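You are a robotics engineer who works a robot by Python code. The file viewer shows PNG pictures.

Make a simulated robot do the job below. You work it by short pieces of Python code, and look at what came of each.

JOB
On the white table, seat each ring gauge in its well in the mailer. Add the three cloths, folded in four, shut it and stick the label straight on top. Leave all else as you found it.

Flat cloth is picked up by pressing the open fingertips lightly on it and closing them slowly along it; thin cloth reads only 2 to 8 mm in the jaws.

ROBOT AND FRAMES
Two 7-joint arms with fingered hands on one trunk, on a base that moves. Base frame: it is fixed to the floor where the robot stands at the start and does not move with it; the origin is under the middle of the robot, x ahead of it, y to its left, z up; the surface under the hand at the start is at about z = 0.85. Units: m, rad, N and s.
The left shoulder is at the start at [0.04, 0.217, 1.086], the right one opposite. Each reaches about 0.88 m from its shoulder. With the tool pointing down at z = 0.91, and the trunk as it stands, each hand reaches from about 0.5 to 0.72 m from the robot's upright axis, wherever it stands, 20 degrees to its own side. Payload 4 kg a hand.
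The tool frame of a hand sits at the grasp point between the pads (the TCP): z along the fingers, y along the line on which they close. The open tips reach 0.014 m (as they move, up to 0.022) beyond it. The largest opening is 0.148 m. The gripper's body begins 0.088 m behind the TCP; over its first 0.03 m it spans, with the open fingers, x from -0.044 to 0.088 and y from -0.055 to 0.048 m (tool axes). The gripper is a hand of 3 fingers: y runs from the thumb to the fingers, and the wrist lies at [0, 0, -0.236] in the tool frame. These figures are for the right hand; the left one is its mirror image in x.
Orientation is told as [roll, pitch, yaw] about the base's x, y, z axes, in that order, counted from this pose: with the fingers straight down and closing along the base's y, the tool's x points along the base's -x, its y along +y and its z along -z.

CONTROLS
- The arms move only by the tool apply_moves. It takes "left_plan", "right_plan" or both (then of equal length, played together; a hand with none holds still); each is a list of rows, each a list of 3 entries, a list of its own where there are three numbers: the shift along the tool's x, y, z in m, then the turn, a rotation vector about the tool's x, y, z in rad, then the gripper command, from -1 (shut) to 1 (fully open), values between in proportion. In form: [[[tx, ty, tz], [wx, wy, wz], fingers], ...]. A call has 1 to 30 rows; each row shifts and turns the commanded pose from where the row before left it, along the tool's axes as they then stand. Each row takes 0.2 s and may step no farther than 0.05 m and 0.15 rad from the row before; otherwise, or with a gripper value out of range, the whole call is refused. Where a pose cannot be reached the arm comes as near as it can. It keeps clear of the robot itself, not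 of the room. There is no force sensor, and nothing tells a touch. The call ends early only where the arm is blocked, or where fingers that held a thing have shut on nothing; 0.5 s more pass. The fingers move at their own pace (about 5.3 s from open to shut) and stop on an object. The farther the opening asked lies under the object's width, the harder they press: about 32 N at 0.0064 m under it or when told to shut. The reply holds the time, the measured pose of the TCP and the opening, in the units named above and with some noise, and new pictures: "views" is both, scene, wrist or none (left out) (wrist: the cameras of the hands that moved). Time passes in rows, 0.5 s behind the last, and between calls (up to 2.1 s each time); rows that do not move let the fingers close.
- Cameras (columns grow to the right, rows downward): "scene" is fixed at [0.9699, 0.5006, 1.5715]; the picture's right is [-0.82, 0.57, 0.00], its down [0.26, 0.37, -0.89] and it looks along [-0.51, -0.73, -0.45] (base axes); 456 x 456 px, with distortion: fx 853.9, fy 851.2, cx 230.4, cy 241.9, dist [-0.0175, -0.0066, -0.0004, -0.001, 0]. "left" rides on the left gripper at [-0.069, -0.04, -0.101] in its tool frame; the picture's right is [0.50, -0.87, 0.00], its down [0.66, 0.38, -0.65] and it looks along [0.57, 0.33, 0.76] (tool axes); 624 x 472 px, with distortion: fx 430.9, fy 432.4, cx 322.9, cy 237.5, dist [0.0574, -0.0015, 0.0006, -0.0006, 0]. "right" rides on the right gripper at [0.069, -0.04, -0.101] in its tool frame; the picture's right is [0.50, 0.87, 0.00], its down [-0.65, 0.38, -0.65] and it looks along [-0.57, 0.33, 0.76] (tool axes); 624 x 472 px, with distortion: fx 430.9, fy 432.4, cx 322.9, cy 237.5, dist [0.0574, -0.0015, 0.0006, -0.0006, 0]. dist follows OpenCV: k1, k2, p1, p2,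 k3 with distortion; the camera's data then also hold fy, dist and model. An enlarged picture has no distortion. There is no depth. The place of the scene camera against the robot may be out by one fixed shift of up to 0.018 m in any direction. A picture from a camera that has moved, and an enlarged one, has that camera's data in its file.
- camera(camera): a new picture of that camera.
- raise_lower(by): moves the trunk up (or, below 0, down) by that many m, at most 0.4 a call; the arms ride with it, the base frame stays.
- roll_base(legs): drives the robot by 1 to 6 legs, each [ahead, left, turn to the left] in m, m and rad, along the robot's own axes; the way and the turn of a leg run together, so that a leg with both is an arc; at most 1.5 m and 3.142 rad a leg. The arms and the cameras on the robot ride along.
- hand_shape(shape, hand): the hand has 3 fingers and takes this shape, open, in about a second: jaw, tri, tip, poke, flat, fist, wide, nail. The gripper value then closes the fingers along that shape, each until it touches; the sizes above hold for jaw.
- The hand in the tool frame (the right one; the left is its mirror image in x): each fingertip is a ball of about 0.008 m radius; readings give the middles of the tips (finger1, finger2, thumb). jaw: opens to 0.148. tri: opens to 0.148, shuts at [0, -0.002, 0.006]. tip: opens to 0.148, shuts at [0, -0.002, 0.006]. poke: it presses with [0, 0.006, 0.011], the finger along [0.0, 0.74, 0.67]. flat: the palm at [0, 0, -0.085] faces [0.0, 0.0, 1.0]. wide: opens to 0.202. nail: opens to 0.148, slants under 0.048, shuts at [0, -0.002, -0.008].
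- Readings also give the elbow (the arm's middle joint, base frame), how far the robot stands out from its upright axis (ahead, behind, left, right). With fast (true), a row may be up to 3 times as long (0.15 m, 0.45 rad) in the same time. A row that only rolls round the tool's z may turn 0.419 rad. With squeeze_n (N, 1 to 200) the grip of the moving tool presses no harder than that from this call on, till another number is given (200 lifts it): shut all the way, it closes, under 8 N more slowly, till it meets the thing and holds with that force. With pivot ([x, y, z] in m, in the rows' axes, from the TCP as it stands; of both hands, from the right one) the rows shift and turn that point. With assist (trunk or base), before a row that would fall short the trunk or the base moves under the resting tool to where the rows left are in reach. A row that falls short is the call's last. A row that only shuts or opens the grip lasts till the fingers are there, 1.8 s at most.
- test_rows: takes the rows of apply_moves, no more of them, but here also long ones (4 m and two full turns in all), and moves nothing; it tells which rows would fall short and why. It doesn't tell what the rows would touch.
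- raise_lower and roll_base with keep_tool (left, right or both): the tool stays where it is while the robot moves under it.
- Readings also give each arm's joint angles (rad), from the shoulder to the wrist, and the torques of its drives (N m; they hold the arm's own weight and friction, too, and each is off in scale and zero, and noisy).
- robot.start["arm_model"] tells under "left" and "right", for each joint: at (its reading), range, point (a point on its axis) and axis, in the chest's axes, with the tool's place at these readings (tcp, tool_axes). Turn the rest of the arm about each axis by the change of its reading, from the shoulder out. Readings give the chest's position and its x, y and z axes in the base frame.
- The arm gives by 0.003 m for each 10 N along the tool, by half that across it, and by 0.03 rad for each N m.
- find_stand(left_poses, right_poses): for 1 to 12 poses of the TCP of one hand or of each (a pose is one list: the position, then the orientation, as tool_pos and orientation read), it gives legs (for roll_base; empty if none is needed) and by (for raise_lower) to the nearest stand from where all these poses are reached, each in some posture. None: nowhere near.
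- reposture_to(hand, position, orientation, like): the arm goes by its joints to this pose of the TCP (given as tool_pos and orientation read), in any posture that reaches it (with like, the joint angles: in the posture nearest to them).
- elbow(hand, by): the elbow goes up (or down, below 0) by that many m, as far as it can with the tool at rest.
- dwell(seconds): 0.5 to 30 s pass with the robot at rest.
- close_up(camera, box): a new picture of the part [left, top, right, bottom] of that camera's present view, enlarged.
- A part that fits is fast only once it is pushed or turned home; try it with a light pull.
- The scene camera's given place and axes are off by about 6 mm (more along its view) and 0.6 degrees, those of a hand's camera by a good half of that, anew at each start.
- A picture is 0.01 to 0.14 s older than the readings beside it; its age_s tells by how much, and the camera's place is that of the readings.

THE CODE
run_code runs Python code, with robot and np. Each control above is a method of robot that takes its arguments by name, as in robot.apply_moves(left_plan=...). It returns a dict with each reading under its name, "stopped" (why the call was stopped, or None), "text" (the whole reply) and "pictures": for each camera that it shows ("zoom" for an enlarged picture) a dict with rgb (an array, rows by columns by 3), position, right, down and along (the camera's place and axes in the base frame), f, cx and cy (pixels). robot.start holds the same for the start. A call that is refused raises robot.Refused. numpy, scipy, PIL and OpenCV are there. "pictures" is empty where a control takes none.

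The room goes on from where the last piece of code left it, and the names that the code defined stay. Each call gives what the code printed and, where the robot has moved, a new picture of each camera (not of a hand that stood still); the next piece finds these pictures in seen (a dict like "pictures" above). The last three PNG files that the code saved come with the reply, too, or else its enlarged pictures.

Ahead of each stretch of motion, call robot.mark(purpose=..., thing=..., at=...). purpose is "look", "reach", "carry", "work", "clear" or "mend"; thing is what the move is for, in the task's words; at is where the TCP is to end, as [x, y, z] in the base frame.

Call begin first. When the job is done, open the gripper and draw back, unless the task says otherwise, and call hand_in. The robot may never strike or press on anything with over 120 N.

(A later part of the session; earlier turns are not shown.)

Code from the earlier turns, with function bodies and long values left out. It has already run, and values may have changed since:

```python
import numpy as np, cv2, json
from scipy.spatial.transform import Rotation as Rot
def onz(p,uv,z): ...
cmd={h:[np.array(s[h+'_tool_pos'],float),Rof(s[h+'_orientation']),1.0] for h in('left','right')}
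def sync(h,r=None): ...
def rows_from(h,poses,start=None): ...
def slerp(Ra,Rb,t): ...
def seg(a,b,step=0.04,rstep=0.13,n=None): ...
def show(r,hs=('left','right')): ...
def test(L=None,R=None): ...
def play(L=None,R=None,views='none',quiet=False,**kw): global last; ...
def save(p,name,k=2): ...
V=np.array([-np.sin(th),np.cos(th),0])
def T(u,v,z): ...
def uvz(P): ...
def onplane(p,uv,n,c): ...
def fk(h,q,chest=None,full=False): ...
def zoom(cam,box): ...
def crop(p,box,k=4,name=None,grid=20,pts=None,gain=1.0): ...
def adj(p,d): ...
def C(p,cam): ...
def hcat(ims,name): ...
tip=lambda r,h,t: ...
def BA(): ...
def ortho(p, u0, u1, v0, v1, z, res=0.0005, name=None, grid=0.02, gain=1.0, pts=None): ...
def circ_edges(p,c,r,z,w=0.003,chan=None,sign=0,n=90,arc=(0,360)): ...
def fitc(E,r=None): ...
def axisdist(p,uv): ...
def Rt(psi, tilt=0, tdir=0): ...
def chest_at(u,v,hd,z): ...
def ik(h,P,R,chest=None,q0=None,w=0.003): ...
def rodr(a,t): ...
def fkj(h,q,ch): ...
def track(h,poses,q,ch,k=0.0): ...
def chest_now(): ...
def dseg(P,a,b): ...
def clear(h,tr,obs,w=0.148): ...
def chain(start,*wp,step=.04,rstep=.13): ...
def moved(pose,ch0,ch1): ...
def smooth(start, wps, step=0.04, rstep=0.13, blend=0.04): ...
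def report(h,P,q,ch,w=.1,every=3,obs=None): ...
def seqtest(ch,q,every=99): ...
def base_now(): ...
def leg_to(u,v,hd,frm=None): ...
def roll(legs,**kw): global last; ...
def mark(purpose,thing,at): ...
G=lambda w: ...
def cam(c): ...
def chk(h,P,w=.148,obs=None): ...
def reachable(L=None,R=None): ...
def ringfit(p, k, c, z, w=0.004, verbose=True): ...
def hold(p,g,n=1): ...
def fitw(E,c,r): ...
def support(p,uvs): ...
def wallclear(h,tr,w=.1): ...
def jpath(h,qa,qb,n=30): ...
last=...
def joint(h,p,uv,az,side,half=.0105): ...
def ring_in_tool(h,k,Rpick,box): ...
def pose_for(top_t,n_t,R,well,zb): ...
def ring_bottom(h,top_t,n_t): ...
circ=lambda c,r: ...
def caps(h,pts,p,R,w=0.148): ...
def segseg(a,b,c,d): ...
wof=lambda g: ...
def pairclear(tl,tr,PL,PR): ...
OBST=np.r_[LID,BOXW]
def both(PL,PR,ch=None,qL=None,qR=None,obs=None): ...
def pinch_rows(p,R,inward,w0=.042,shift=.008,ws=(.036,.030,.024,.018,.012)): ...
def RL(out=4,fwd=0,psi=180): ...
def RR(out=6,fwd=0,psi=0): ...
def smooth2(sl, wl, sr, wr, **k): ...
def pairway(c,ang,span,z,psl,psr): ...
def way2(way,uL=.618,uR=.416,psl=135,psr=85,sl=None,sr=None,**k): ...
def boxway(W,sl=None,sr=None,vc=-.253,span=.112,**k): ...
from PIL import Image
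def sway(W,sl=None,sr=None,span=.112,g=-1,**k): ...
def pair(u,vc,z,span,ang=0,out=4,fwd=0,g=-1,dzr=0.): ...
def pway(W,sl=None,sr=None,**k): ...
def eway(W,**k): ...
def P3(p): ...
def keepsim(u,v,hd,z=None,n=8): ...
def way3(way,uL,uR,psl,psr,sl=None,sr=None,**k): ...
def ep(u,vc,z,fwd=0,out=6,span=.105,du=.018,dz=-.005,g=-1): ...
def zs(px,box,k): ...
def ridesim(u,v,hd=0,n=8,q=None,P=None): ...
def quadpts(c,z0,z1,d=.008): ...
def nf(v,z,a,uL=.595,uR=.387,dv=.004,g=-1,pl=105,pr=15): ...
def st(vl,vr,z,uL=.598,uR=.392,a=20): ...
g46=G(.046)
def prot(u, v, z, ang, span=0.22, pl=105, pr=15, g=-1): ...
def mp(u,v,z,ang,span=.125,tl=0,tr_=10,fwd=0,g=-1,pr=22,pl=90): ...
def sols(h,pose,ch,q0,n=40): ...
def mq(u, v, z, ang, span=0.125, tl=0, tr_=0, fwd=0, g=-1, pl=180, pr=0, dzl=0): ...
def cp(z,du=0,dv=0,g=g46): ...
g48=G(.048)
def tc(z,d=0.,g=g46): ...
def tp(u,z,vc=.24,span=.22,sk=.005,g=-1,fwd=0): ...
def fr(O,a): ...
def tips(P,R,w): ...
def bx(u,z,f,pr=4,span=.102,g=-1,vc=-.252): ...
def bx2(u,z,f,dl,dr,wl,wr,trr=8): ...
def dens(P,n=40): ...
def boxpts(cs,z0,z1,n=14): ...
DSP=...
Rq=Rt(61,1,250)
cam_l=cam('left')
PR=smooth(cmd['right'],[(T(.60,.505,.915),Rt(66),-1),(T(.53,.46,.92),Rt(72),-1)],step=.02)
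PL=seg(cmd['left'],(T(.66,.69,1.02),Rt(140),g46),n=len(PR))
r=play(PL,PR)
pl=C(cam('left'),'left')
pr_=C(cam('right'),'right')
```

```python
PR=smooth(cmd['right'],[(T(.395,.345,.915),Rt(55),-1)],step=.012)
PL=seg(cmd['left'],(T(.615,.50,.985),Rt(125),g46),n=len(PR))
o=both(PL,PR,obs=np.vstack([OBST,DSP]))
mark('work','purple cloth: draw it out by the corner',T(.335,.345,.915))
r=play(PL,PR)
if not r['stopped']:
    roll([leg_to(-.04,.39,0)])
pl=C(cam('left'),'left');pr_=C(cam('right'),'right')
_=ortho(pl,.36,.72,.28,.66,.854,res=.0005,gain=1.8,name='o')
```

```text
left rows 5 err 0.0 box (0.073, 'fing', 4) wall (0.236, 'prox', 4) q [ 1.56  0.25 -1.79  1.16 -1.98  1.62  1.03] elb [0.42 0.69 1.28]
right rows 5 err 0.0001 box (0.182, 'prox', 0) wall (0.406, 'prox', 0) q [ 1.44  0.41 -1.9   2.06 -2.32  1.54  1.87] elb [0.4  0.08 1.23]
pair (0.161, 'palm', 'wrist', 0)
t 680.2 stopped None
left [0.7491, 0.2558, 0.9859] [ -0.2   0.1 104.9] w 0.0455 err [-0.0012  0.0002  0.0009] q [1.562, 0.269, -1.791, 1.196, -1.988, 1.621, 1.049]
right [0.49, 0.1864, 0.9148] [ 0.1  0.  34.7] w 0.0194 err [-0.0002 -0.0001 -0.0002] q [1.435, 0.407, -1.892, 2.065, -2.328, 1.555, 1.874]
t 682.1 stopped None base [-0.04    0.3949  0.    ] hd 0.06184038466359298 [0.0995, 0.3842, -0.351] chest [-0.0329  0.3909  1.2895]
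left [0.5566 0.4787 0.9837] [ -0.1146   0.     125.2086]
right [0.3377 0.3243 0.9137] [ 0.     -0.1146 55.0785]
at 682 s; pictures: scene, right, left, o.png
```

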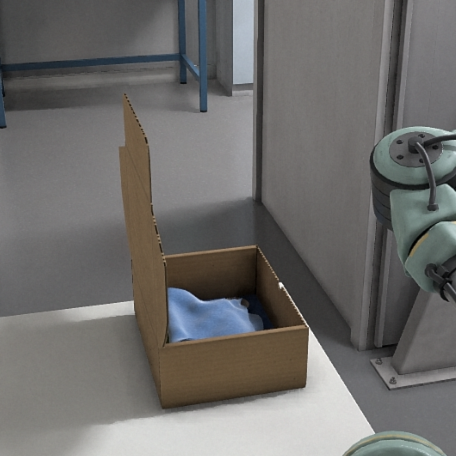

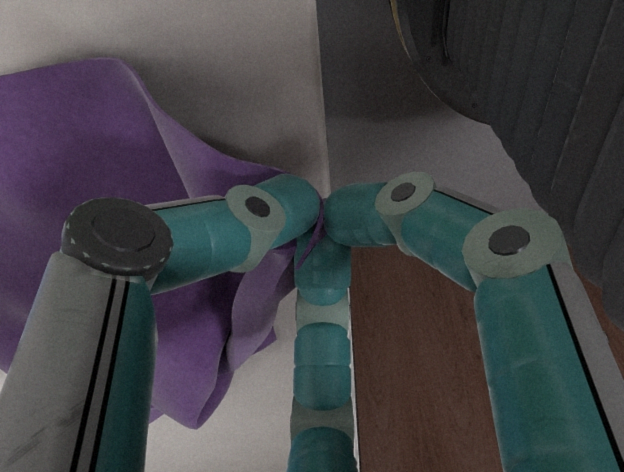

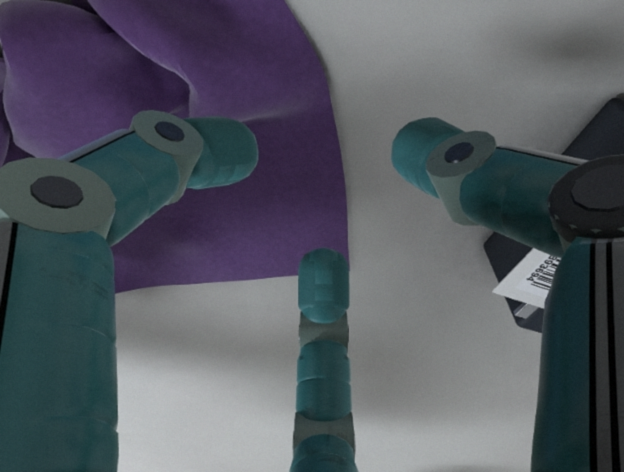

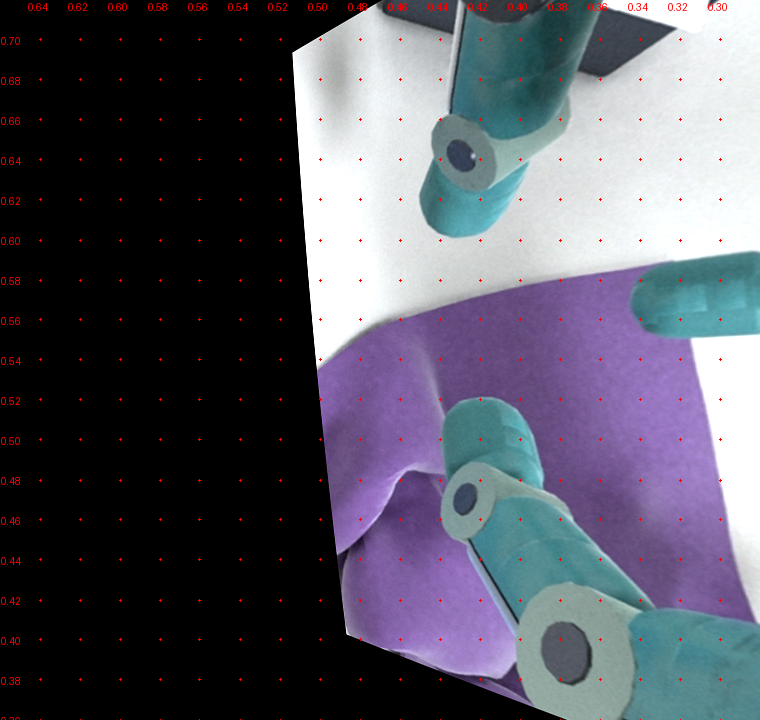

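```python
OB3=np.vstack([OBST,DSP])
PL=smooth(cmd['left'],[(T(.566,.35,.93),Rt(116),g46),(T(.566,.337,.895),Rt(116),g46)],step=.03,blend=.02)
o=both(PL,[tuple(cmd['right'])]*len(PL),obs=OB3)
t_=robot.test_rows(left_plan=rows_from('left',PL+[(T(.566,.337,.861),Rt(116),g46)]))['text'];print(t_[:200])
if t_.startswith('every'):
    mark('reach','purple cloth: the second corner',T(.566,.337,.861))
    r=play(PL,None,views='wrist');pl=C(r['pictures']['left'],'left')
    _=ortho(pl,.50,.64,.27,.41,.853,res=.0003,gain=1.8,name='o',grid=.01)
```

```text
left rows 7 err 0.0002 box (0.044, 'prox', 6) wall (0.28, 'prox', 6) q [ 1.33 -0.33 -1.81  0.26 -1.94  1.55  0.6 ] elb [0.33 0.47 1.2 ]
right rows 7 err 0.0 box (0.227, 'elbow', 0) wall (0.498, 'fore1', 6) q [ 1.43  0.41 -1.89  2.05 -2.33  1.55  1.86] elb [0.34 0.06 1.23]
pair (0.028, 'elbow', 'wrist', 6)
left hand would fall short: row 8 (row 8: the arm is stretched; short by 0.023 m and 0.0 rad; the last pose is in reach with the trunk moved by -0.05 m; with assist the robot looks for a place from wh
at 682 s; pictures: scene
```

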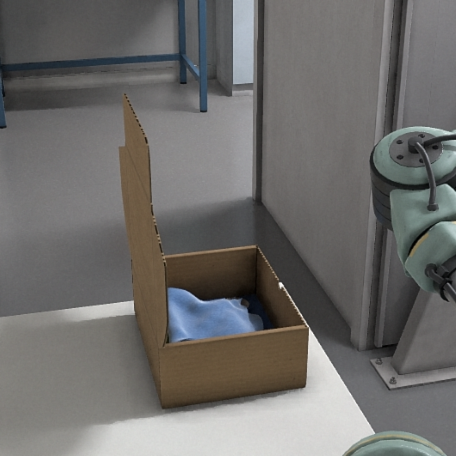

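```python
ch=chest_at(-.023,.305,0,1.2895)
tR=track('right',[tuple(cmd['right'])]*3,last['right_joint angles'],ch);print(tR[-1][0].round(2),tR[-1][1])
sl=moved(cmd['left'],chest_now(),ch)
PL=smooth(sl,[(T(.566,.345,.93),Rt(116),g46),(T(.566,.337,.895),Rt(116),g46),(T(.566,.337,.861),Rt(116),g46)],step=.03,blend=.02)
o=both(PL,[tuple(cmd['right'])]*len(PL),ch,None,tR[-1][0],OB3)
if max(x[1] for t in o for x in t)<.002:
    mark('reach','purple cloth: the second corner',T(.566,.337,.861))
    roll([leg_to(-.03,.305,0)],keep_tool='right')
    PL=smooth(cmd['left'],[(T(.566,.345,.93),Rt(116),g46),(T(.566,.337,.895),Rt(116),g46)],step=.03,blend=.02)
    r=play(PL,None,views='wrist');pl=C(r['pictures']['left'],'left')
    _=ortho(pl,.50,.64,.27,.41,.853,res=.0003,gain=1.8,name='o',grid=.01)
```

```text
[ 1.4   0.17 -1.85  1.92 -2.32  1.6   1.94] 5.13739345313458e-06
left rows 6 err 0.0 box (0.041, 'prox', 4) wall (0.279, 'prox', 2) q [ 1.32  0.03 -1.81  0.82 -2.    1.45  0.86] elb [0.37 0.51 1.19]
right rows 6 err 0.0 box (0.2, 'elbow', 0) wall (0.474, 'elbow', 5) q [ 1.4   0.17 -1.85  1.92 -2.32  1.6   1.94] elb [0.37 0.06 1.22]
pair (0.067, 'elbow', 'wrist', 5)
t 684.7 stopped None base [-0.0304  0.2995  0.    ] hd 0.07457461751412156 [0.0754, 0.2914, -0.351] chest [-0.0248  0.3013  1.2896]
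left [0.5645 0.389  0.9847] [ -0.1719   0.1146 125.2086]
right [0.3361 0.3247 0.9146] [-0.1146 -0.1146 55.0785]
t 686.3 stopped None
left [0.6477, 0.1185, 0.895] [ 0.1  0.  95.7] w 0.0455 err [-0.0001 -0.0012  0.    ] q [1.395, 0.086, -1.813, 0.939, -1.997, 1.494, 0.892]
at 686 s; pictures: scene, left, o.png
```

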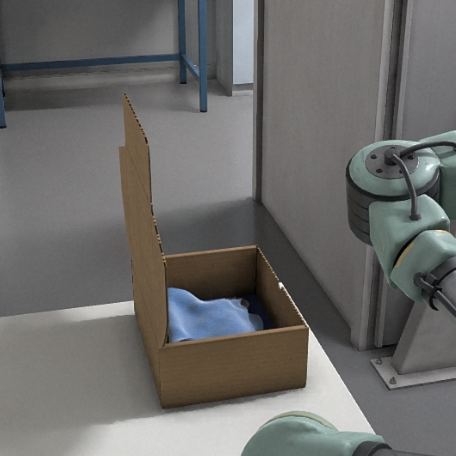

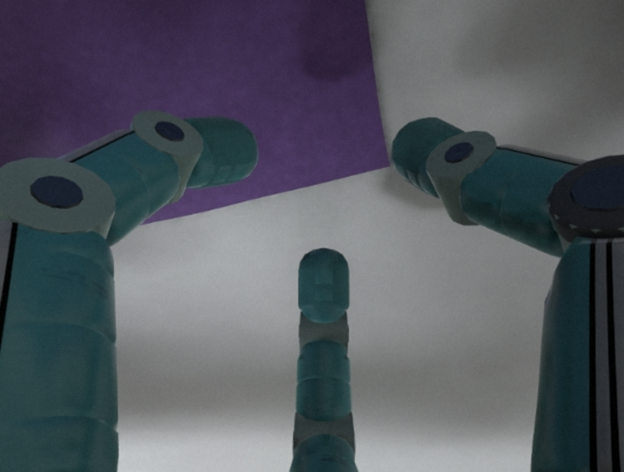

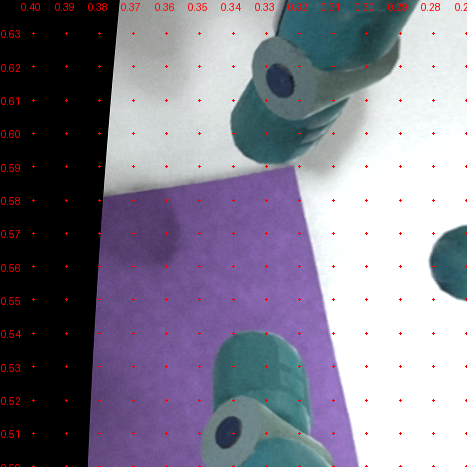

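```python
Rq=Rt(116)
PL=seg(cmd['left'],(T(.5655,.3375,.861),Rq,g46),n=4);PL+=hold(PL[-1],g46,1)
for i in range(1,10):
    t=i/9;PL.append((T(.5655-.009*t,.3375+.005*t,.861),Rq,G(.046*(1-t)) if i<9 else -1))
PL+=hold(PL[-1],-1,3)
PL+=smooth(PL[-1],[(T(.552,.343,.905),Rq,-1)],step=.012)
mark('reach','purple cloth: pinch the second corner',PL[-1][0])
r=play(PL,None,views='wrist')
```

```text
t 691.3 stopped None
left [0.636, 0.1292, 0.905] [ 0.1  0.  95.7] w 0.0157 err [-0.0007 -0.001   0.    ] q [1.421, 0.145, -1.819, 1.082, -2.016, 1.497, 0.976]
at 691 s; pictures: scene, left
```

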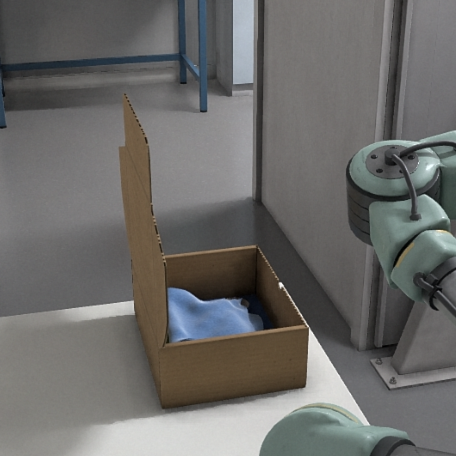

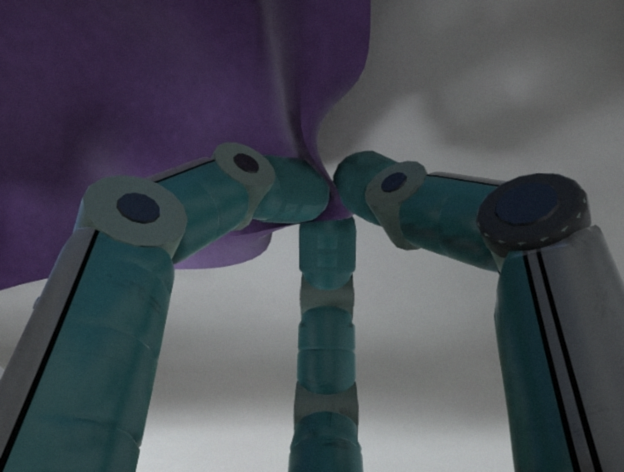

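```python
def pq(u,v,z,ang,span,pl,pr,fwd=0,g=-1):
    d=np.array([np.cos(np.radians(ang)),np.sin(np.radians(ang))])*span/2;F_=Rot.from_rotvec(-V*np.radians(fwd)).as_matrix()
    return (T(u+d[0],v+d[1],z),F_@Rt(pl),g),(T(u-d[0],v-d[1],z),F_@Rt(pr),g)
PL,PR=pway([pq(.45,.335,1.03,10,.235,120,50),pq(.43,.32,1.15,45,.25,150,72),pq(.36,.30,1.19,90,.256,192,108)],step=.035,rstep=.12)
o=both(PL,PR,obs=OB3)
for ub,vb,vc in[(-.045,.21,.235),(-.045,.22,.25)]:
    print('==',ub,vb,vc)
    ch0=chest_now();ch=chest_at(ub+.006,vb,0,1.2895);sl,sr=moved(PL[-1],ch0,ch),moved(PR[-1],ch0,ch)
    PL2,PR2=pway([pq(.29,vc,1.12,90,.256,192,108),pq(.29,vc,.95,90,.256,192,108),pq(.36,vc,.895,90,.256,192,108),pq(.59,vc,.87,90,.256,192,108,5)],sl=sl,sr=sr)
    o2=both(PL2,PR2,ch,o[0][-1][0],o[1][-1][0],OB3)
    PL3,PR3=pway([((T(.59,vc+.1,.94),Rt(160),g46),(T(.52,vc-.12,.95),Rt(80),g46)),((T(.595,vc+.02,.92),Rt(100),g46),(T(.38,vc-.05,.93),Rt(35),g46)),((T(.595,vc,.861),Rt(90),g46),(T(.36,vc,.861),Rt(30),g46))],sl=(PL2[-1][0],PL2[-1][1],g46),sr=(PR2[-1][0],PR2[-1][1],g46))
    o3=both(PL3,PR3,ch,o2[0][-1][0],o2[1][-1][0],OB3)
```

```text
left rows 16 err 0.0001 box (0.076, 'prox', 0) wall (0.285, 'prox', 3) q [ 1.88  0.6  -1.49  2.08 -1.91  2.05  2.59] elb [0.31 0.7  1.39]
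right rows 16 err 0.0 box (0.203, 'elbow', 0) wall (0.47, 'elbow', 3) q [ 2.01  0.62 -1.66  2.09 -1.77  1.87  0.54] elb [ 0.3  -0.1   1.42]
pair (0.1, 'fore1', 'wrist', 0)
== -0.045 0.21 0.235
left rows 17 err 0.0001 box (0.042, 'prox', 16) wall (0.256, 'prox', 16) q [ 1.3   0.28 -1.69  0.91 -2.12  1.41  2.06] elb [0.34 0.5  1.19]
right rows 17 err 0.0 box (0.086, 'cam', 14) wall (0.251, 'cam', 16) q [ 1.36  0.16 -1.88  0.84 -1.93  1.32  0.04] elb [ 0.35 -0.04  1.21]
pair (0.15, 'wrist', 'wrist', 0)
left rows 17 err 0.0127 box (0.043, 'prox', 0) wall (0.244, 'prox', 14) q [ 1.25 -0.17 -1.57  0.29 -2.17  1.53  0.03] elb [0.33 0.34 1.18]
right rows 17 err 0.0 box (0.064, 'cam', 3) wall (0.264, 'cam', 0) q [ 1.25  0.16 -1.8   1.69 -2.4   1.6   2.18] elb [ 0.34 -0.03  1.17]
pair (0.011, 'fore1', 'wrist', 16)
== -0.045 0.22 0.25
left rows 17 err 0.0001 box (0.032, 'prox', 16) wall (0.256, 'prox', 16) q [ 1.3   0.29 -1.69  0.92 -2.12  1.41  2.05] elb [0.34 0.51 1.19]
right rows 17 err 0.0001 box (0.099, 'cam', 14) wall (0.251, 'cam', 16) q [ 1.36  0.15 -1.88  0.84 -1.93  1.32  0.04] elb [ 0.35 -0.02  1.21]
pair (0.15, 'wrist', 'wrist', 0)
left rows 17 err 0.011 box (0.034, 'prox', 0) wall (0.244, 'prox', 14) q [ 1.29 -0.17 -1.84  0.28 -1.87  1.48  0.04] elb [0.34 0.35 1.18]
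right rows 17 err 0.0 box (0.079, 'cam', 3) wall (0.264, 'cam', 0) q [ 1.25  0.15 -1.8   1.68 -2.4   1.6   2.18] elb [ 0.34 -0.02  1.17]
pair (-0.001, 'elbow', 'wrist', 15)
at 691 s; pictures: none, as the robot has not moved
```

```python
for ub,vb,vc in[(-.025,.17,.24),(-.015,.16,.24)]:
    print('==',ub,vb,vc)
    ch0=chest_now();ch=chest_at(ub+.006,vb,0,1.2895);sl,sr=moved(PL[-1],ch0,ch),moved(PR[-1],ch0,ch)
    PL2,PR2=pway([pq(.30,vc,1.14,90,.256,192,108),pq(.30,vc,.95,90,.256,192,108),pq(.36,vc,.895,90,.256,192,108),pq(.59,vc,.87,90,.256,192,108,5)],sl=sl,sr=sr)
    o2=both(PL2,PR2,ch,o[0][-1][0],o[1][-1][0],OB3);print(np.array([t[0] for t in o2[0]]).max(0).round(2))
    PL3,PR3=pway([((T(.59,vc+.1,.94),Rt(160),g46),(T(.52,vc-.12,.95),Rt(80),g46)),((T(.595,vc+.02,.92),Rt(100),g46),(T(.38,vc-.05,.93),Rt(35),g46)),((T(.595,vc,.861),Rt(90),g46),(T(.36,vc,.861),Rt(30),g46))],sl=(PL2[-1][0],PL2[-1][1],g46),sr=(PR2[-1][0],PR2[-1][1],g46))
    o3=both(PL3,PR3,ch,o2[0][-1][0],o2[1][-1][0],OB3)
```

```text
== -0.025 0.17 0.24
left rows 18 err 0.0 box (0.039, 'prox', 17) wall (0.256, 'prox', 17) q [ 1.3   0.43 -1.69  1.09 -2.15  1.4   2.09] elb [0.35 0.51 1.19]
right rows 18 err 0.0001 box (0.09, 'cam', 15) wall (0.251, 'cam', 17) q [ 1.37  0.11 -1.9   0.92 -1.95  1.31  0.18] elb [ 0.37 -0.06  1.21]
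pair (0.15, 'wrist', 'wrist', 0)
[ 1.86  0.86 -1.48  2.46 -1.92  2.04  2.82]
left rows 17 err 0.0 box (0.041, 'prox', 0) wall (0.244, 'prox', 16) q [ 1.33  0.04 -1.86  0.67 -1.9   1.42  0.25] elb [0.37 0.37 1.19]
right rows 17 err 0.0 box (0.069, 'cam', 3) wall (0.264, 'cam', 0) q [ 1.25  0.04 -1.82  1.64 -2.4   1.61  2.25] elb [ 0.36 -0.03  1.17]
pair (0.044, 'elbow', 'wrist', 16)
== -0.015 0.16 0.24
left rows 18 err 0.0063 box (0.039, 'prox', 17) wall (0.256, 'prox', 17) q [ 1.32  0.47 -1.75  1.16 -2.12  1.37  2.14] elb [0.35 0.52 1.2 ]
right rows 18 err 0.0001 box (0.089, 'fore', 17) wall (0.251, 'cam', 17) q [ 1.38  0.11 -1.92  0.98 -1.96  1.31  0.24] elb [ 0.38 -0.07  1.21]
pair (0.15, 'wrist', 'wrist', 6)
[ 1.86  0.9  -1.47  2.47 -1.91  2.04  2.84]
left rows 17 err 0.0002 box (0.041, 'prox', 0) wall (0.244, 'prox', 16) q [ 1.35  0.1  -1.9   0.81 -1.88  1.38  0.33] elb [0.38 0.39 1.2 ]
right rows 17 err 0.0 box (0.069, 'cam', 3) wall (0.264, 'cam', 0) q [ 1.24  0.01 -1.83  1.65 -2.4   1.61  2.28] elb [ 0.37 -0.03  1.17]
pair (0.06, 'elbow', 'wrist', 16)
at 691 s; pictures: none, as the robot has not moved
```

```python
PL,PR=pway([pq(.45,.34,1.03,10,.232,120,50),pq(.43,.35,1.14,45,.246,150,72),pq(.37,.365,1.18,90,.252,190,108)],step=.03,rstep=.11)
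o=both(PL,PR,obs=OB3)
mark('work','purple cloth: lift by two corners and let it hang open',PR[-1][0])
r=play(PL,PR,views='wrist')
```

```text
left rows 18 err 0.0 box (0.074, 'prox', 0) wall (0.267, 'elbow', 17) q [ 1.9   0.77 -1.56  2.09 -1.93  2.04  2.4 ] elb [0.28 0.75 1.38]
right rows 18 err 0.0001 box (0.203, 'elbow', 0) wall (0.461, 'cam', 17) q [ 1.96  0.43 -1.64  1.98 -1.78  1.83  0.64] elb [ 0.33 -0.04  1.42]
pair (0.099, 'fore1', 'wrist', 0)
t 696.1 stopped None
left [0.5164, 0.3308, 1.1796] [ -0.2   0.  169.6] w 0.0151 err [-0.001  -0.0013 -0.0004] q [1.908, 0.773, -1.56, 2.105, -1.925, 2.04, 2.407]
right [0.4288, 0.0947, 1.1804] [ 0.   0.1 87.8] w 0.0191 err [-0.0011 -0.0011  0.0004] q [1.965, 0.428, -1.63, 1.993, -1.789, 1.843, 0.648]
at 697 s; pictures: scene, right, left
```

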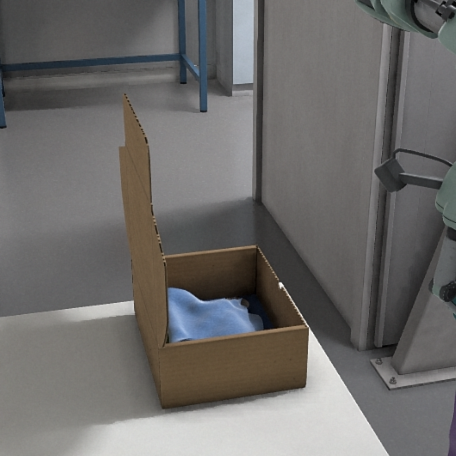

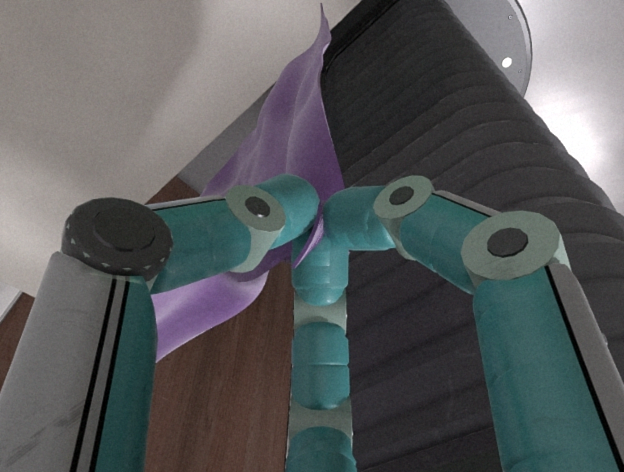

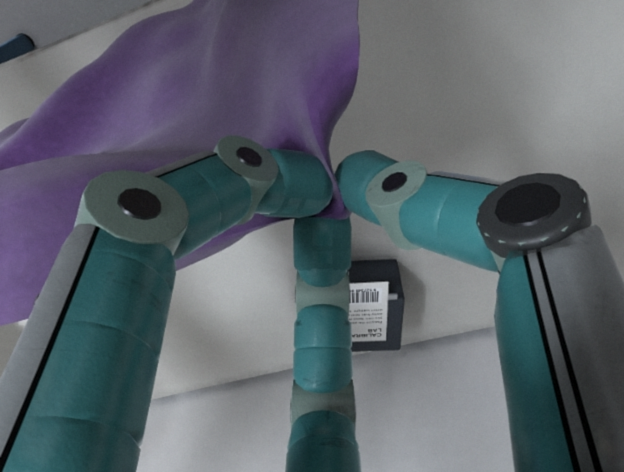

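```python
mark('work','purple cloth: lay it flat',T(.58,.11,.87))
roll([leg_to(-.025,.17,0)])
vc=.24
PL,PR=pway([pq(.32,vc,1.15,90,.26,190,108),pq(.305,vc,1.04,90,.262,190,108),pq(.305,vc,.945,90,.262,190,108),pq(.365,vc,.892,90,.262,190,108),pq(.56,vc,.875,90,.262,190,108,3)],step=.03,blend=.025)
o=both(PL,PR,obs=OB3)
t_=robot.test_rows(left_plan=rows_from('left',PL[:30]),right_plan=rows_from('right',PR[:30]))['text'];print(t_[:200])
if t_.startswith('every'):
    r=play(PL,PR,views='wrist')
    pl,pr_=C(r['pictures']['left'],'left'),C(r['pictures']['right'],'right')
    _=ortho(pr_,.28,.64,.04,.44,.853,res=.0005,gain=1.3,name='o')
```

```text
t 699.4 stopped None base [-0.0266  0.1751  0.    ] hd 0.08193158213579113 [0.0358, 0.1734, -0.353] chest [-0.021   0.1742  1.2896]
left [0.3737 0.3627 1.1796] [ -0.1146   0.     189.8955]
right [0.3738 0.1111 1.1805] [  0.       0.1719 108.1917]
left rows 21 err 0.0 box (0.06, 'prox', 20) wall (0.285, 'prox', 20) q [ 1.33  0.48 -1.73  1.23 -2.15  1.43  2.13] elb [0.34 0.54 1.2 ]
right rows 21 err 0.0 box (0.088, 'cam', 18) wall (0.277, 'cam', 20) q [ 1.4   0.19 -1.9   1.1  -1.99  1.35  0.26] elb [ 0.37 -0.08  1.22]
pair (0.148, 'wrist', 'wrist', 0)
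every row is in reach
left fingertips at the last pose, as now bent (base frame): [[0.645, 0.153, 0.874], [0.659, 0.147, 0.875], [0.657, 0.164, 0.87]]
right fingertips at the last pose, as now bent (b
t 705.4 stopped None
left [0.6535, 0.1513, 0.8755] [  0.6   2.7 169.9] w 0.0151 err [-0.0004 -0.0024  0.0005] q [1.318, 0.494, -1.703, 1.253, -2.169, 1.454, 2.136]
right [0.5623, -0.0924, 0.8742] [-2.9  0.7 87.9] w 0.0191 err [-0.0007 -0.0003 -0.0008] q [1.398, 0.197, -1.888, 1.136, -2.012, 1.353, 0.29]
at 705 s; pictures: scene, right, left, o.png
```

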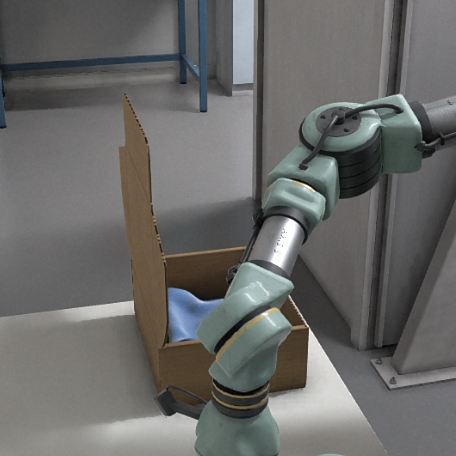

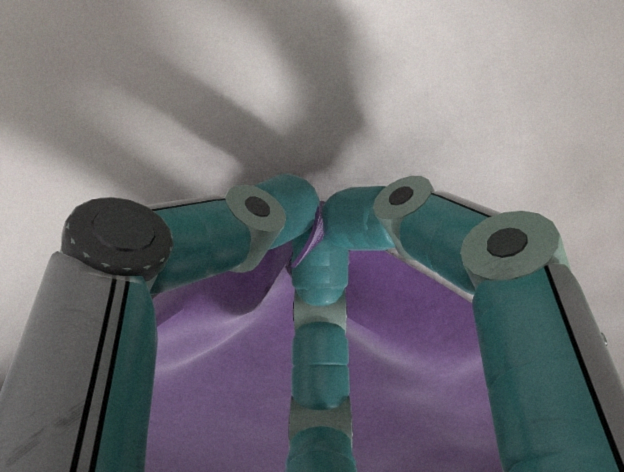

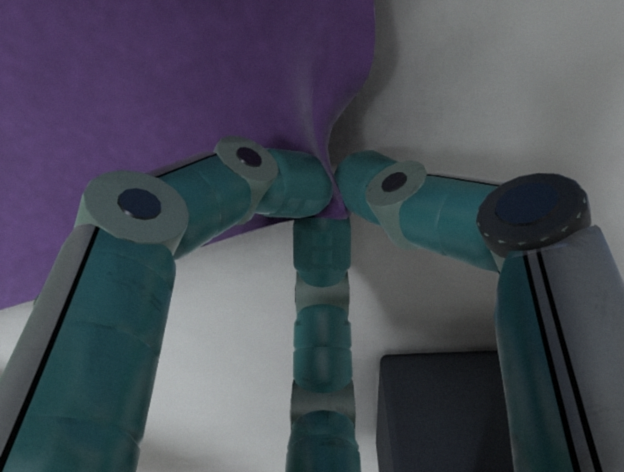

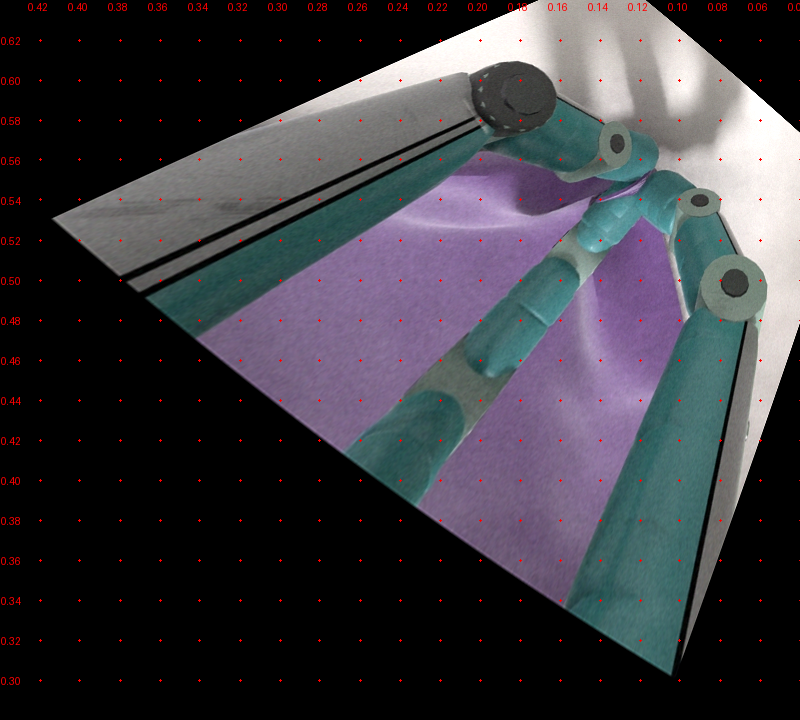

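```python
print(uvz(onz(pl,(5,308),.857)))
L0,R0=pway([pq(.593,vc,.869,90,.262,190,108,4)],step=.012)
for i in range(1,7):
    t=i/6;a,b=pq(.593+.004*t,vc,.869+.003*t,90,.262+.02*t,190,108,4,g=G(.017+.023*t));L0.append(a);R0.append(b)
g40=G(.04);g50=G(.05)
PL,PR=pway([pq(.594,vc,.91,90,.284,188,106,4,g40),((T(.585,vc+.10,.96),Rt(150),g50),(T(.49,vc-.115,.97),Rt(70),g50)),((T(.59,vc+.03,.96),Rt(105),g50),(T(.37,vc-.05,.96),Rt(35),g50))],sl=L0[-1],sr=R0[-1],step=.03,blend=.015)
o=both(L0+PL,R0+PR,obs=OB3)
if min(clear('left',o[0],OB3,.04)[0],clear('right',o[1],OB3,.04)[0])>.012:
    mark('reach','purple cloth: the middles of its long edges',PR[-1][0])
    r=play(L0+PL,R0+PR,views='wrist')
    pl,pr_=C(r['pictures']['left'],'left'),C(r['pictures']['right'],'right')
    _=hcat([ortho(pl,.30,.66,.04,.44,.853,res=.0006,gain=1.6),ortho(pr_,.30,.66,.04,.44,.853,res=.0006,gain=1.3)],'o')
```

```text
[0.5798 0.2181 0.857 ]
left rows 25 err 0.0002 box (0.022, 'prox', 9) wall (0.249, 'prox', 9) q [ 1.52  0.21 -1.84  1.01 -1.92  1.56  0.59] elb [0.38 0.44 1.26]
right rows 25 err 0.0001 box (0.063, 'cam', 13) wall (0.242, 'cam', 9) q [ 1.43  0.2  -1.72  1.88 -2.29  1.74  2.13] elb [ 0.38 -0.09  1.24]
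pair (0.11, 'wrist', 'wrist', 20)
t 710.9 stopped None
left [0.6471, 0.0462, 0.9603] [ 0.1  0.1 84.7] w 0.0484 err [ 0.0001 -0.0023  0.0003] q [1.527, 0.22, -1.834, 1.025, -1.927, 1.564, 0.597]
right [0.4125, 0.048, 0.9599] [-0.1 -0.2 14.8] w 0.0496 err [-0.0004 -0.0018 -0.0001] q [1.436, 0.202, -1.719, 1.897, -2.299, 1.744, 2.138]
at 711 s; pictures: scene, right, left, o.png
```

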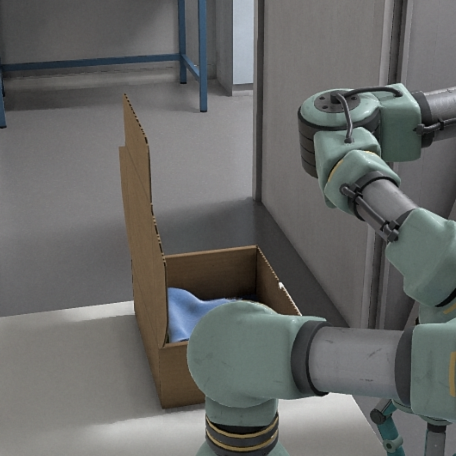

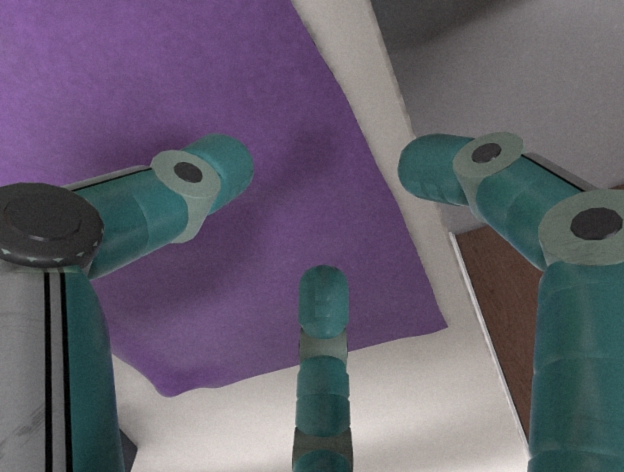

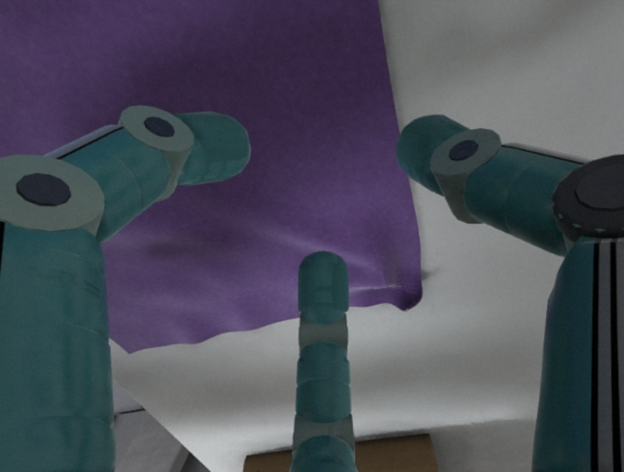

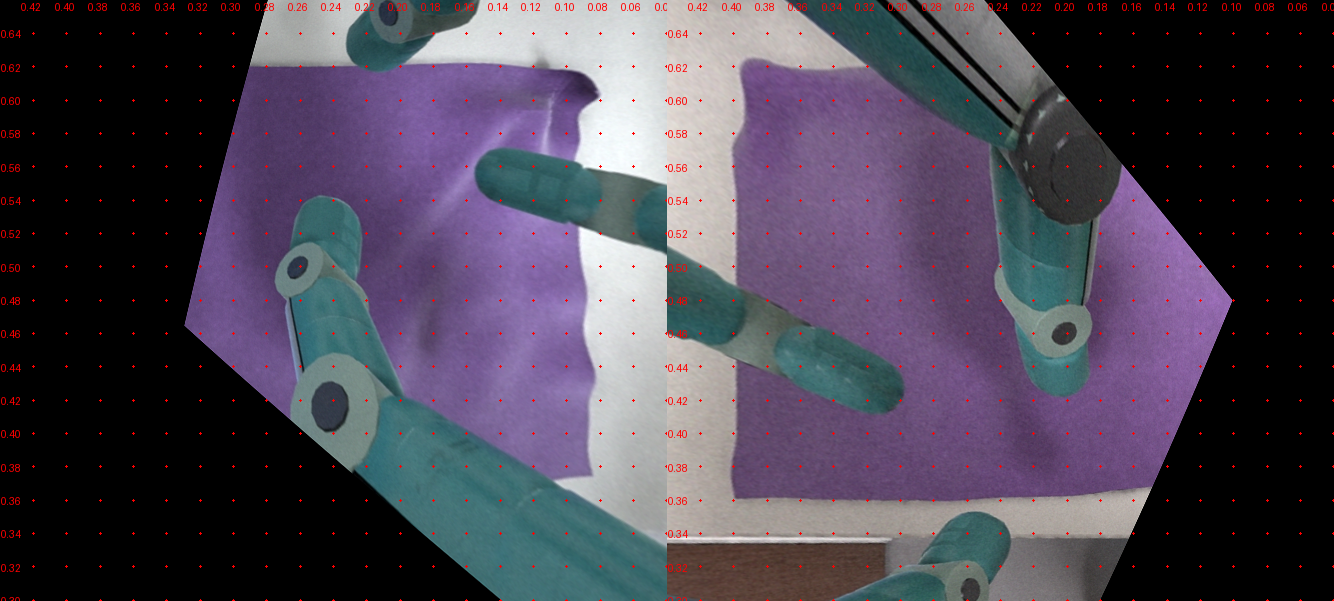

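```python
def mid(z,d=0.,g=g50): return (T(.601-d,.2445,z),Rt(90),g),(T(.381+d,.2415,z),Rt(30),g)
L,R=pway([mid(.895),mid(.861)],step=.022,blend=.012)
L+=hold(L[-1],g50,1);R+=hold(R[-1],g50,1)
for i in range(1,12):
    t=min(1,i/10);a,b=mid(.861,.011*min(1,i/11),G(.05*(1-t)) if t<1 else -1);L.append(a);R.append(b)
L+=hold(L[-1],-1,3);R+=hold(R[-1],-1,3)
PL,PR=pway([mid(.90,.011,-1)],sl=L[-1],sr=R[-1],step=.012)
o=both(L+PL,R+PR,obs=OB3)
t_=robot.test_rows(left_plan=rows_from('left',(L+PL)[:30]),right_plan=rows_from('right',(R+PR)[:30]))['text'];print(t_[:200])
if t_.startswith('every'):
    mark('reach','purple cloth: pinch the middles of its long edges',PR[-1][0])
    r=play(L+PL,R+PR,views='wrist')
```

```text
left rows 26 err 0.0001 box (0.054, 'cam', 6) wall (0.238, 'prox', 7) q [ 1.41  0.11 -1.86  0.84 -1.92  1.47  0.32] elb [0.38 0.4  1.22]
right rows 26 err 0.0 box (0.16, 'elbow', 0) wall (0.464, 'fore1', 25) q [ 1.31  0.05 -1.75  1.6  -2.34  1.67  2.14] elb [ 0.37 -0.03  1.19]
pair (0.033, 'fore1', 'wrist', 7)
every row is in reach
left fingertips at the last pose, as now bent (base frame): [[0.633, 0.056, 0.895], [0.613, 0.003, 0.894], [0.669, 0.012, 0.895]]
right fingertips at the last pose, as now bent (
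t 717.4 stopped None
left [0.6383, 0.0232, 0.9004] [ 0.   0.  69.8] w 0.0133 err [ 0.0001 -0.0014  0.0004] q [1.422, 0.12, -1.861, 0.88, -1.918, 1.468, 0.346]
right [0.4513, 0.0891, 0.9001] [ 0.  -0.1  9.7] w 0.0136 err [-0.0001 -0.0014  0.0001] q [1.316, 0.052, -1.744, 1.614, -2.353, 1.677, 2.147]
at 718 s; pictures: scene, right, left
```

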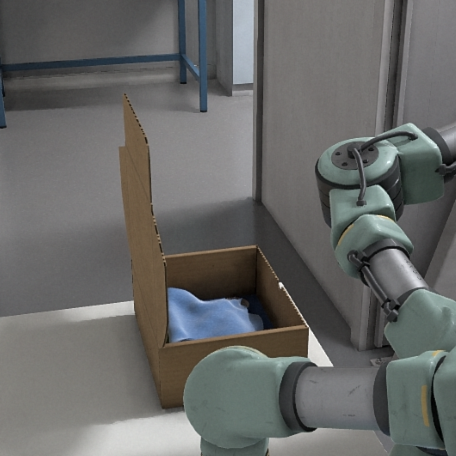

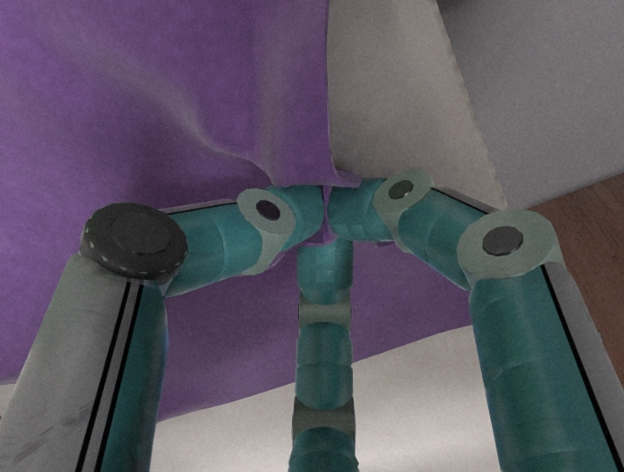

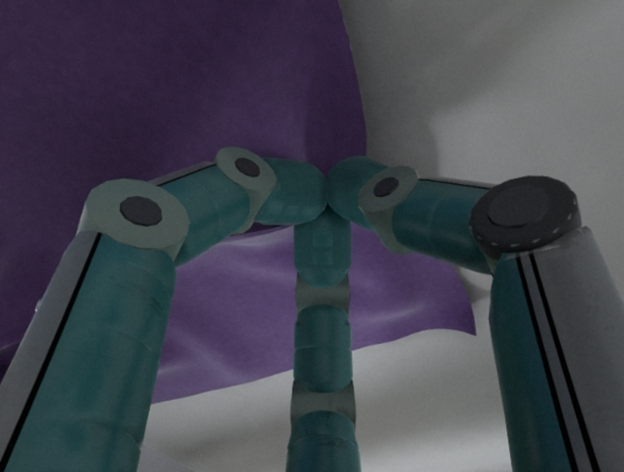

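```python
PL,PR=pway([pq(.488,.243,1.0,0,.198,90,30),pq(.47,.235,1.06,35,.199,125,65),pq(.425,.225,1.06,90,.20,180,120)],step=.03,rstep=.11)
o=both(PL,PR,obs=OB3)
mark('work','purple cloth: fold in half by lifting its middle line',PR[-1][0])
r=play(PL,PR,views='wrist')
```

```text
left rows 20 err 0.0 box (0.103, 'cam', 0) wall (0.249, 'prox', 0) q [ 1.66  0.64 -1.67  1.96 -2.1   1.82  2.31] elb [0.33 0.59 1.31]
right rows 20 err 0.0001 box (0.149, 'cam', 19) wall (0.395, 'cam', 19) q [ 1.76  0.36 -1.8   1.85 -1.94  1.63  0.44] elb [ 0.36 -0.14  1.35]
pair (0.048, 'fore1', 'wrist', 0)
t 723.8 stopped None
left [0.5113, 0.156, 1.0603] [  0.    0.  159.7] w 0.0133 err [-0.0001 -0.0014  0.0003] q [1.66, 0.646, -1.665, 1.974, -2.098, 1.819, 2.321]
right [0.4424, -0.0316, 1.0596] [ 0.1  0.  99.6] w 0.0133 err [ 0.0004 -0.0014 -0.0004] q [1.759, 0.358, -1.798, 1.854, -1.937, 1.637, 0.452]
at 725 s; pictures: scene, right, left
```

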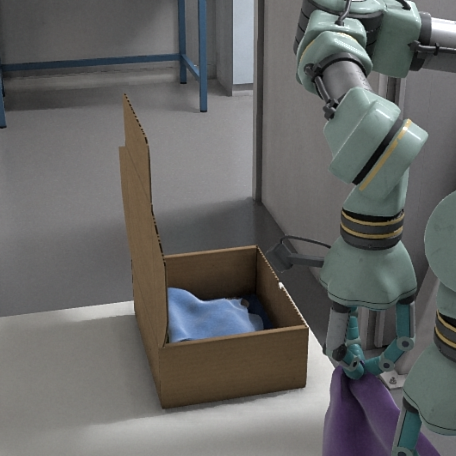

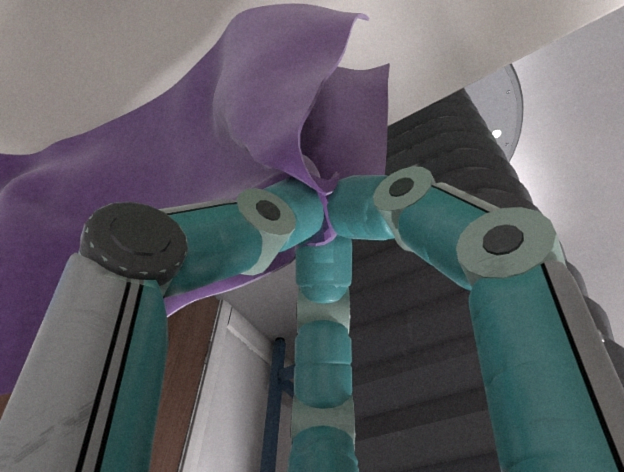

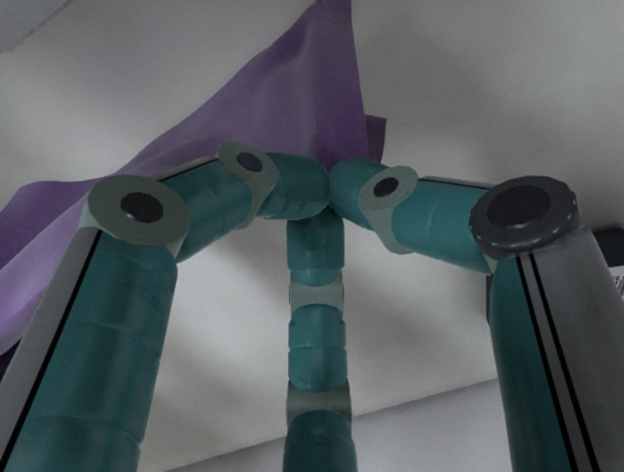

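```python
mark('work','purple cloth: lay it out folded in half',T(.466,.15,.869))
roll([leg_to(-.145,.20,0)])
vc=.25
PL,PR=pway([pq(.29,vc,1.01,90,.203,180,120),pq(.29,vc,.94,90,.204,180,120),pq(.35,vc,.89,90,.204,180,120),pq(.44,vc,.875,90,.204,180,120),pq(.464,vc,.87,90,.204,180,120)],step=.022,blend=.02)
o=both(PL,PR,obs=OB3)
r=play(PL,PR,views='wrist')
pl,pr_=C(r['pictures']['left'],'left'),C(r['pictures']['right'],'right')
_=hcat([ortho(pl,.28,.52,.06,.44,.853,res=.0006,gain=1.6),ortho(pr_,.28,.52,.06,.44,.853,res=.0006,gain=1.3)],'o')
```

```text
t 727.4 stopped None base [-0.1439  0.1991  0.    ] hd -0.04681753962544494 [-0.0659, 0.2367, -0.356] chest [-0.1367  0.1978  1.29  ]
left [0.3082 0.348  1.0595] [  0.      -0.2292 179.8115]
right [0.3088 0.1484 1.0587] [  0.1719  -0.     119.7082]
left rows 17 err 0.0 box (0.157, 'palm', 16) wall (0.384, 'prox', 16) q [ 1.32  0.31 -1.73  0.98 -2.08  1.48  1.84] elb [0.24 0.5  1.2 ]
right rows 17 err 0.0 box (0.151, 'cam', 16) wall (0.356, 'cam', 16) q [ 1.37  0.05 -1.89  0.8  -1.89  1.41 -0.17] elb [ 0.26 -0.01  1.21]
pair (0.094, 'wrist', 'wrist', 0)
t 732.7 stopped None
left [0.5568, 0.1695, 0.8706] [ -0.2   0.3 159.5] w 0.0133 err [-0.0005  0.0003  0.0006] q [1.316, 0.326, -1.702, 1.018, -2.115, 1.496, 1.859]
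right [0.4863, -0.0214, 0.8706] [-0.2 -0.1 99.9] w 0.0133 err [-0.0002  0.0008  0.0006] q [1.374, 0.066, -1.887, 0.836, -1.901, 1.405, -0.141]
at 733 s; pictures: scene, right, left, o.png
```

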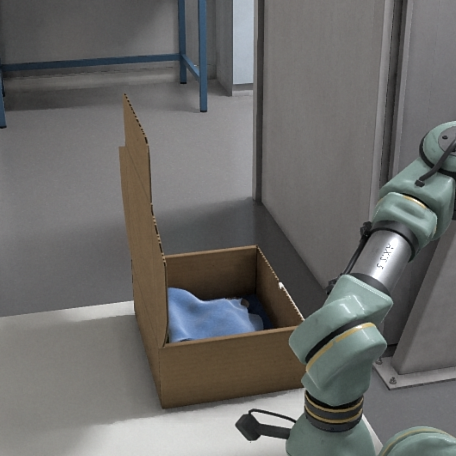

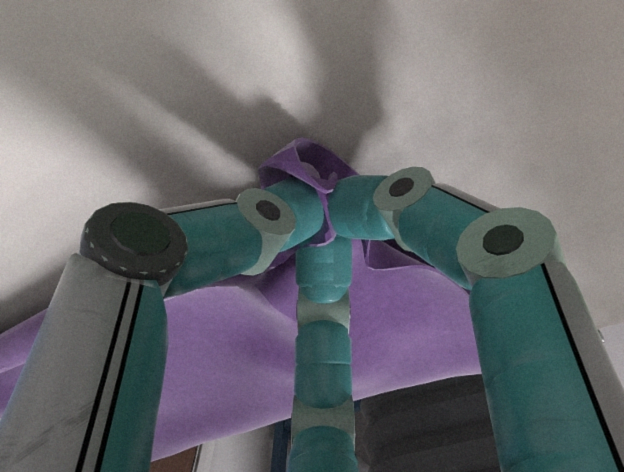

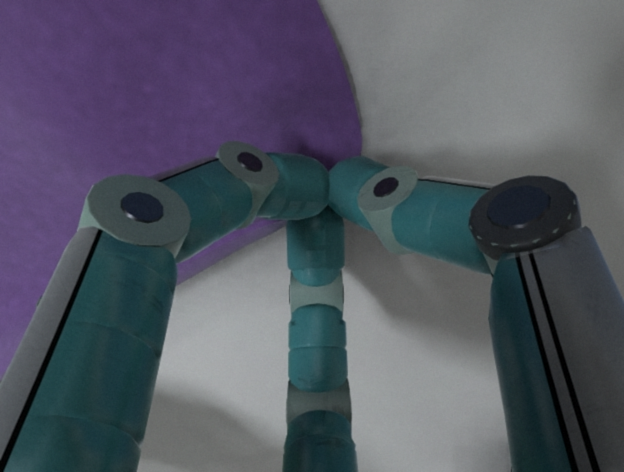

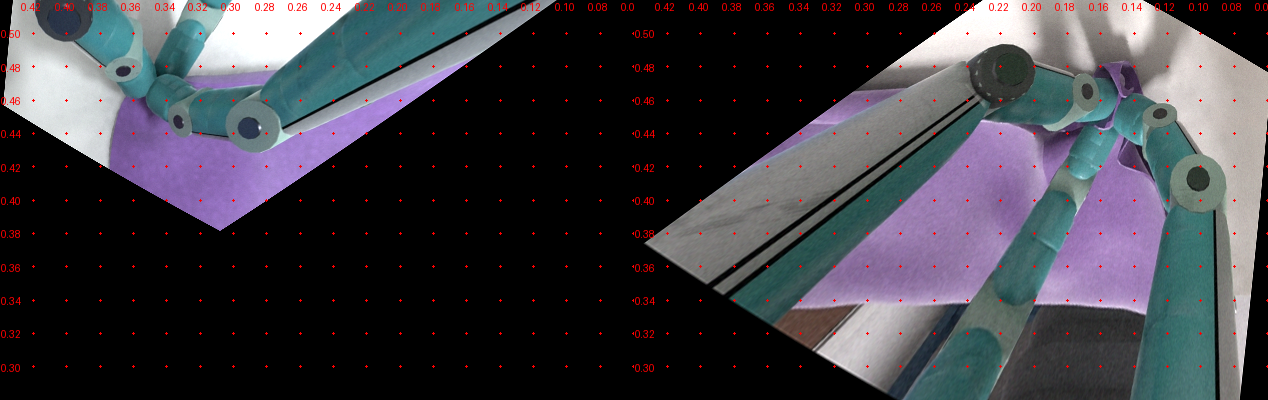

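```python
L0=[];R0=[]
for i in range(1,8):
    t=i/7;a,b=pq(.464+.002*t,vc,.87+.003*t,90,.204+.028*t,180,120,g=G(.014+.032*t));L0.append(a);R0.append(b)
PL,PR=pway([pq(.466,vc,.91,90,.24,178,117,0,g46),((T(.465,vc+.085,.96),Rt(150),g48),(T(.36,vc-.10,.96),Rt(65,8,10),g48)),((T(.46,vc+.04,.955),Rt(115),g48),(T(.305,vc-.10,.935),Rt(30,14,10),g48))],sl=L0[-1],sr=R0[-1],step=.025,blend=.015)
o=both(L0+PL,R0+PR,obs=OB3)
mark('reach','purple cloth: the middle of its long edges',PR[-1][0])
r=play(L0+PL,R0+PR,views='wrist')
pl,pr_=C(r['pictures']['left'],'left'),C(r['pictures']['right'],'right')
_=hcat([ortho(pl,.28,.52,.06,.44,.855,res=.0006,gain=1.6),ortho(pr_,.28,.52,.06,.44,.852,res=.0006,gain=1.3)],'o')
```

```text
left rows 23 err 0.0001 box (0.144, 'prox', 6) wall (0.382, 'prox', 6) q [ 1.5   0.23 -1.81  1.08 -1.97  1.57  0.82] elb [0.26 0.47 1.26]
right rows 23 err 0.0001 box (0.124, 'cam', 8) wall (0.354, 'cam', 6) q [ 1.36  0.41 -1.74  2.   -2.61  1.68  2.21] elb [ 0.24 -0.13  1.21]
pair (0.102, 'wrist', 'wrist', 0)
t 738.6 stopped None
left [0.5316, 0.111, 0.9555] [-0.2  0.1 94.9] w 0.0473 err [-0.0004 -0.0014  0.0005] q [1.511, 0.246, -1.808, 1.112, -1.979, 1.567, 0.843]
right [0.3368, 0.0357, 0.9354] [ -4.9 -13.2  10.3] w 0.0458 err [-0.0013  0.0008  0.0004] q [1.356, 0.403, -1.733, 2.016, -2.628, 1.702, 2.211]
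at 739 s; pictures: scene, right, left, o.png
```

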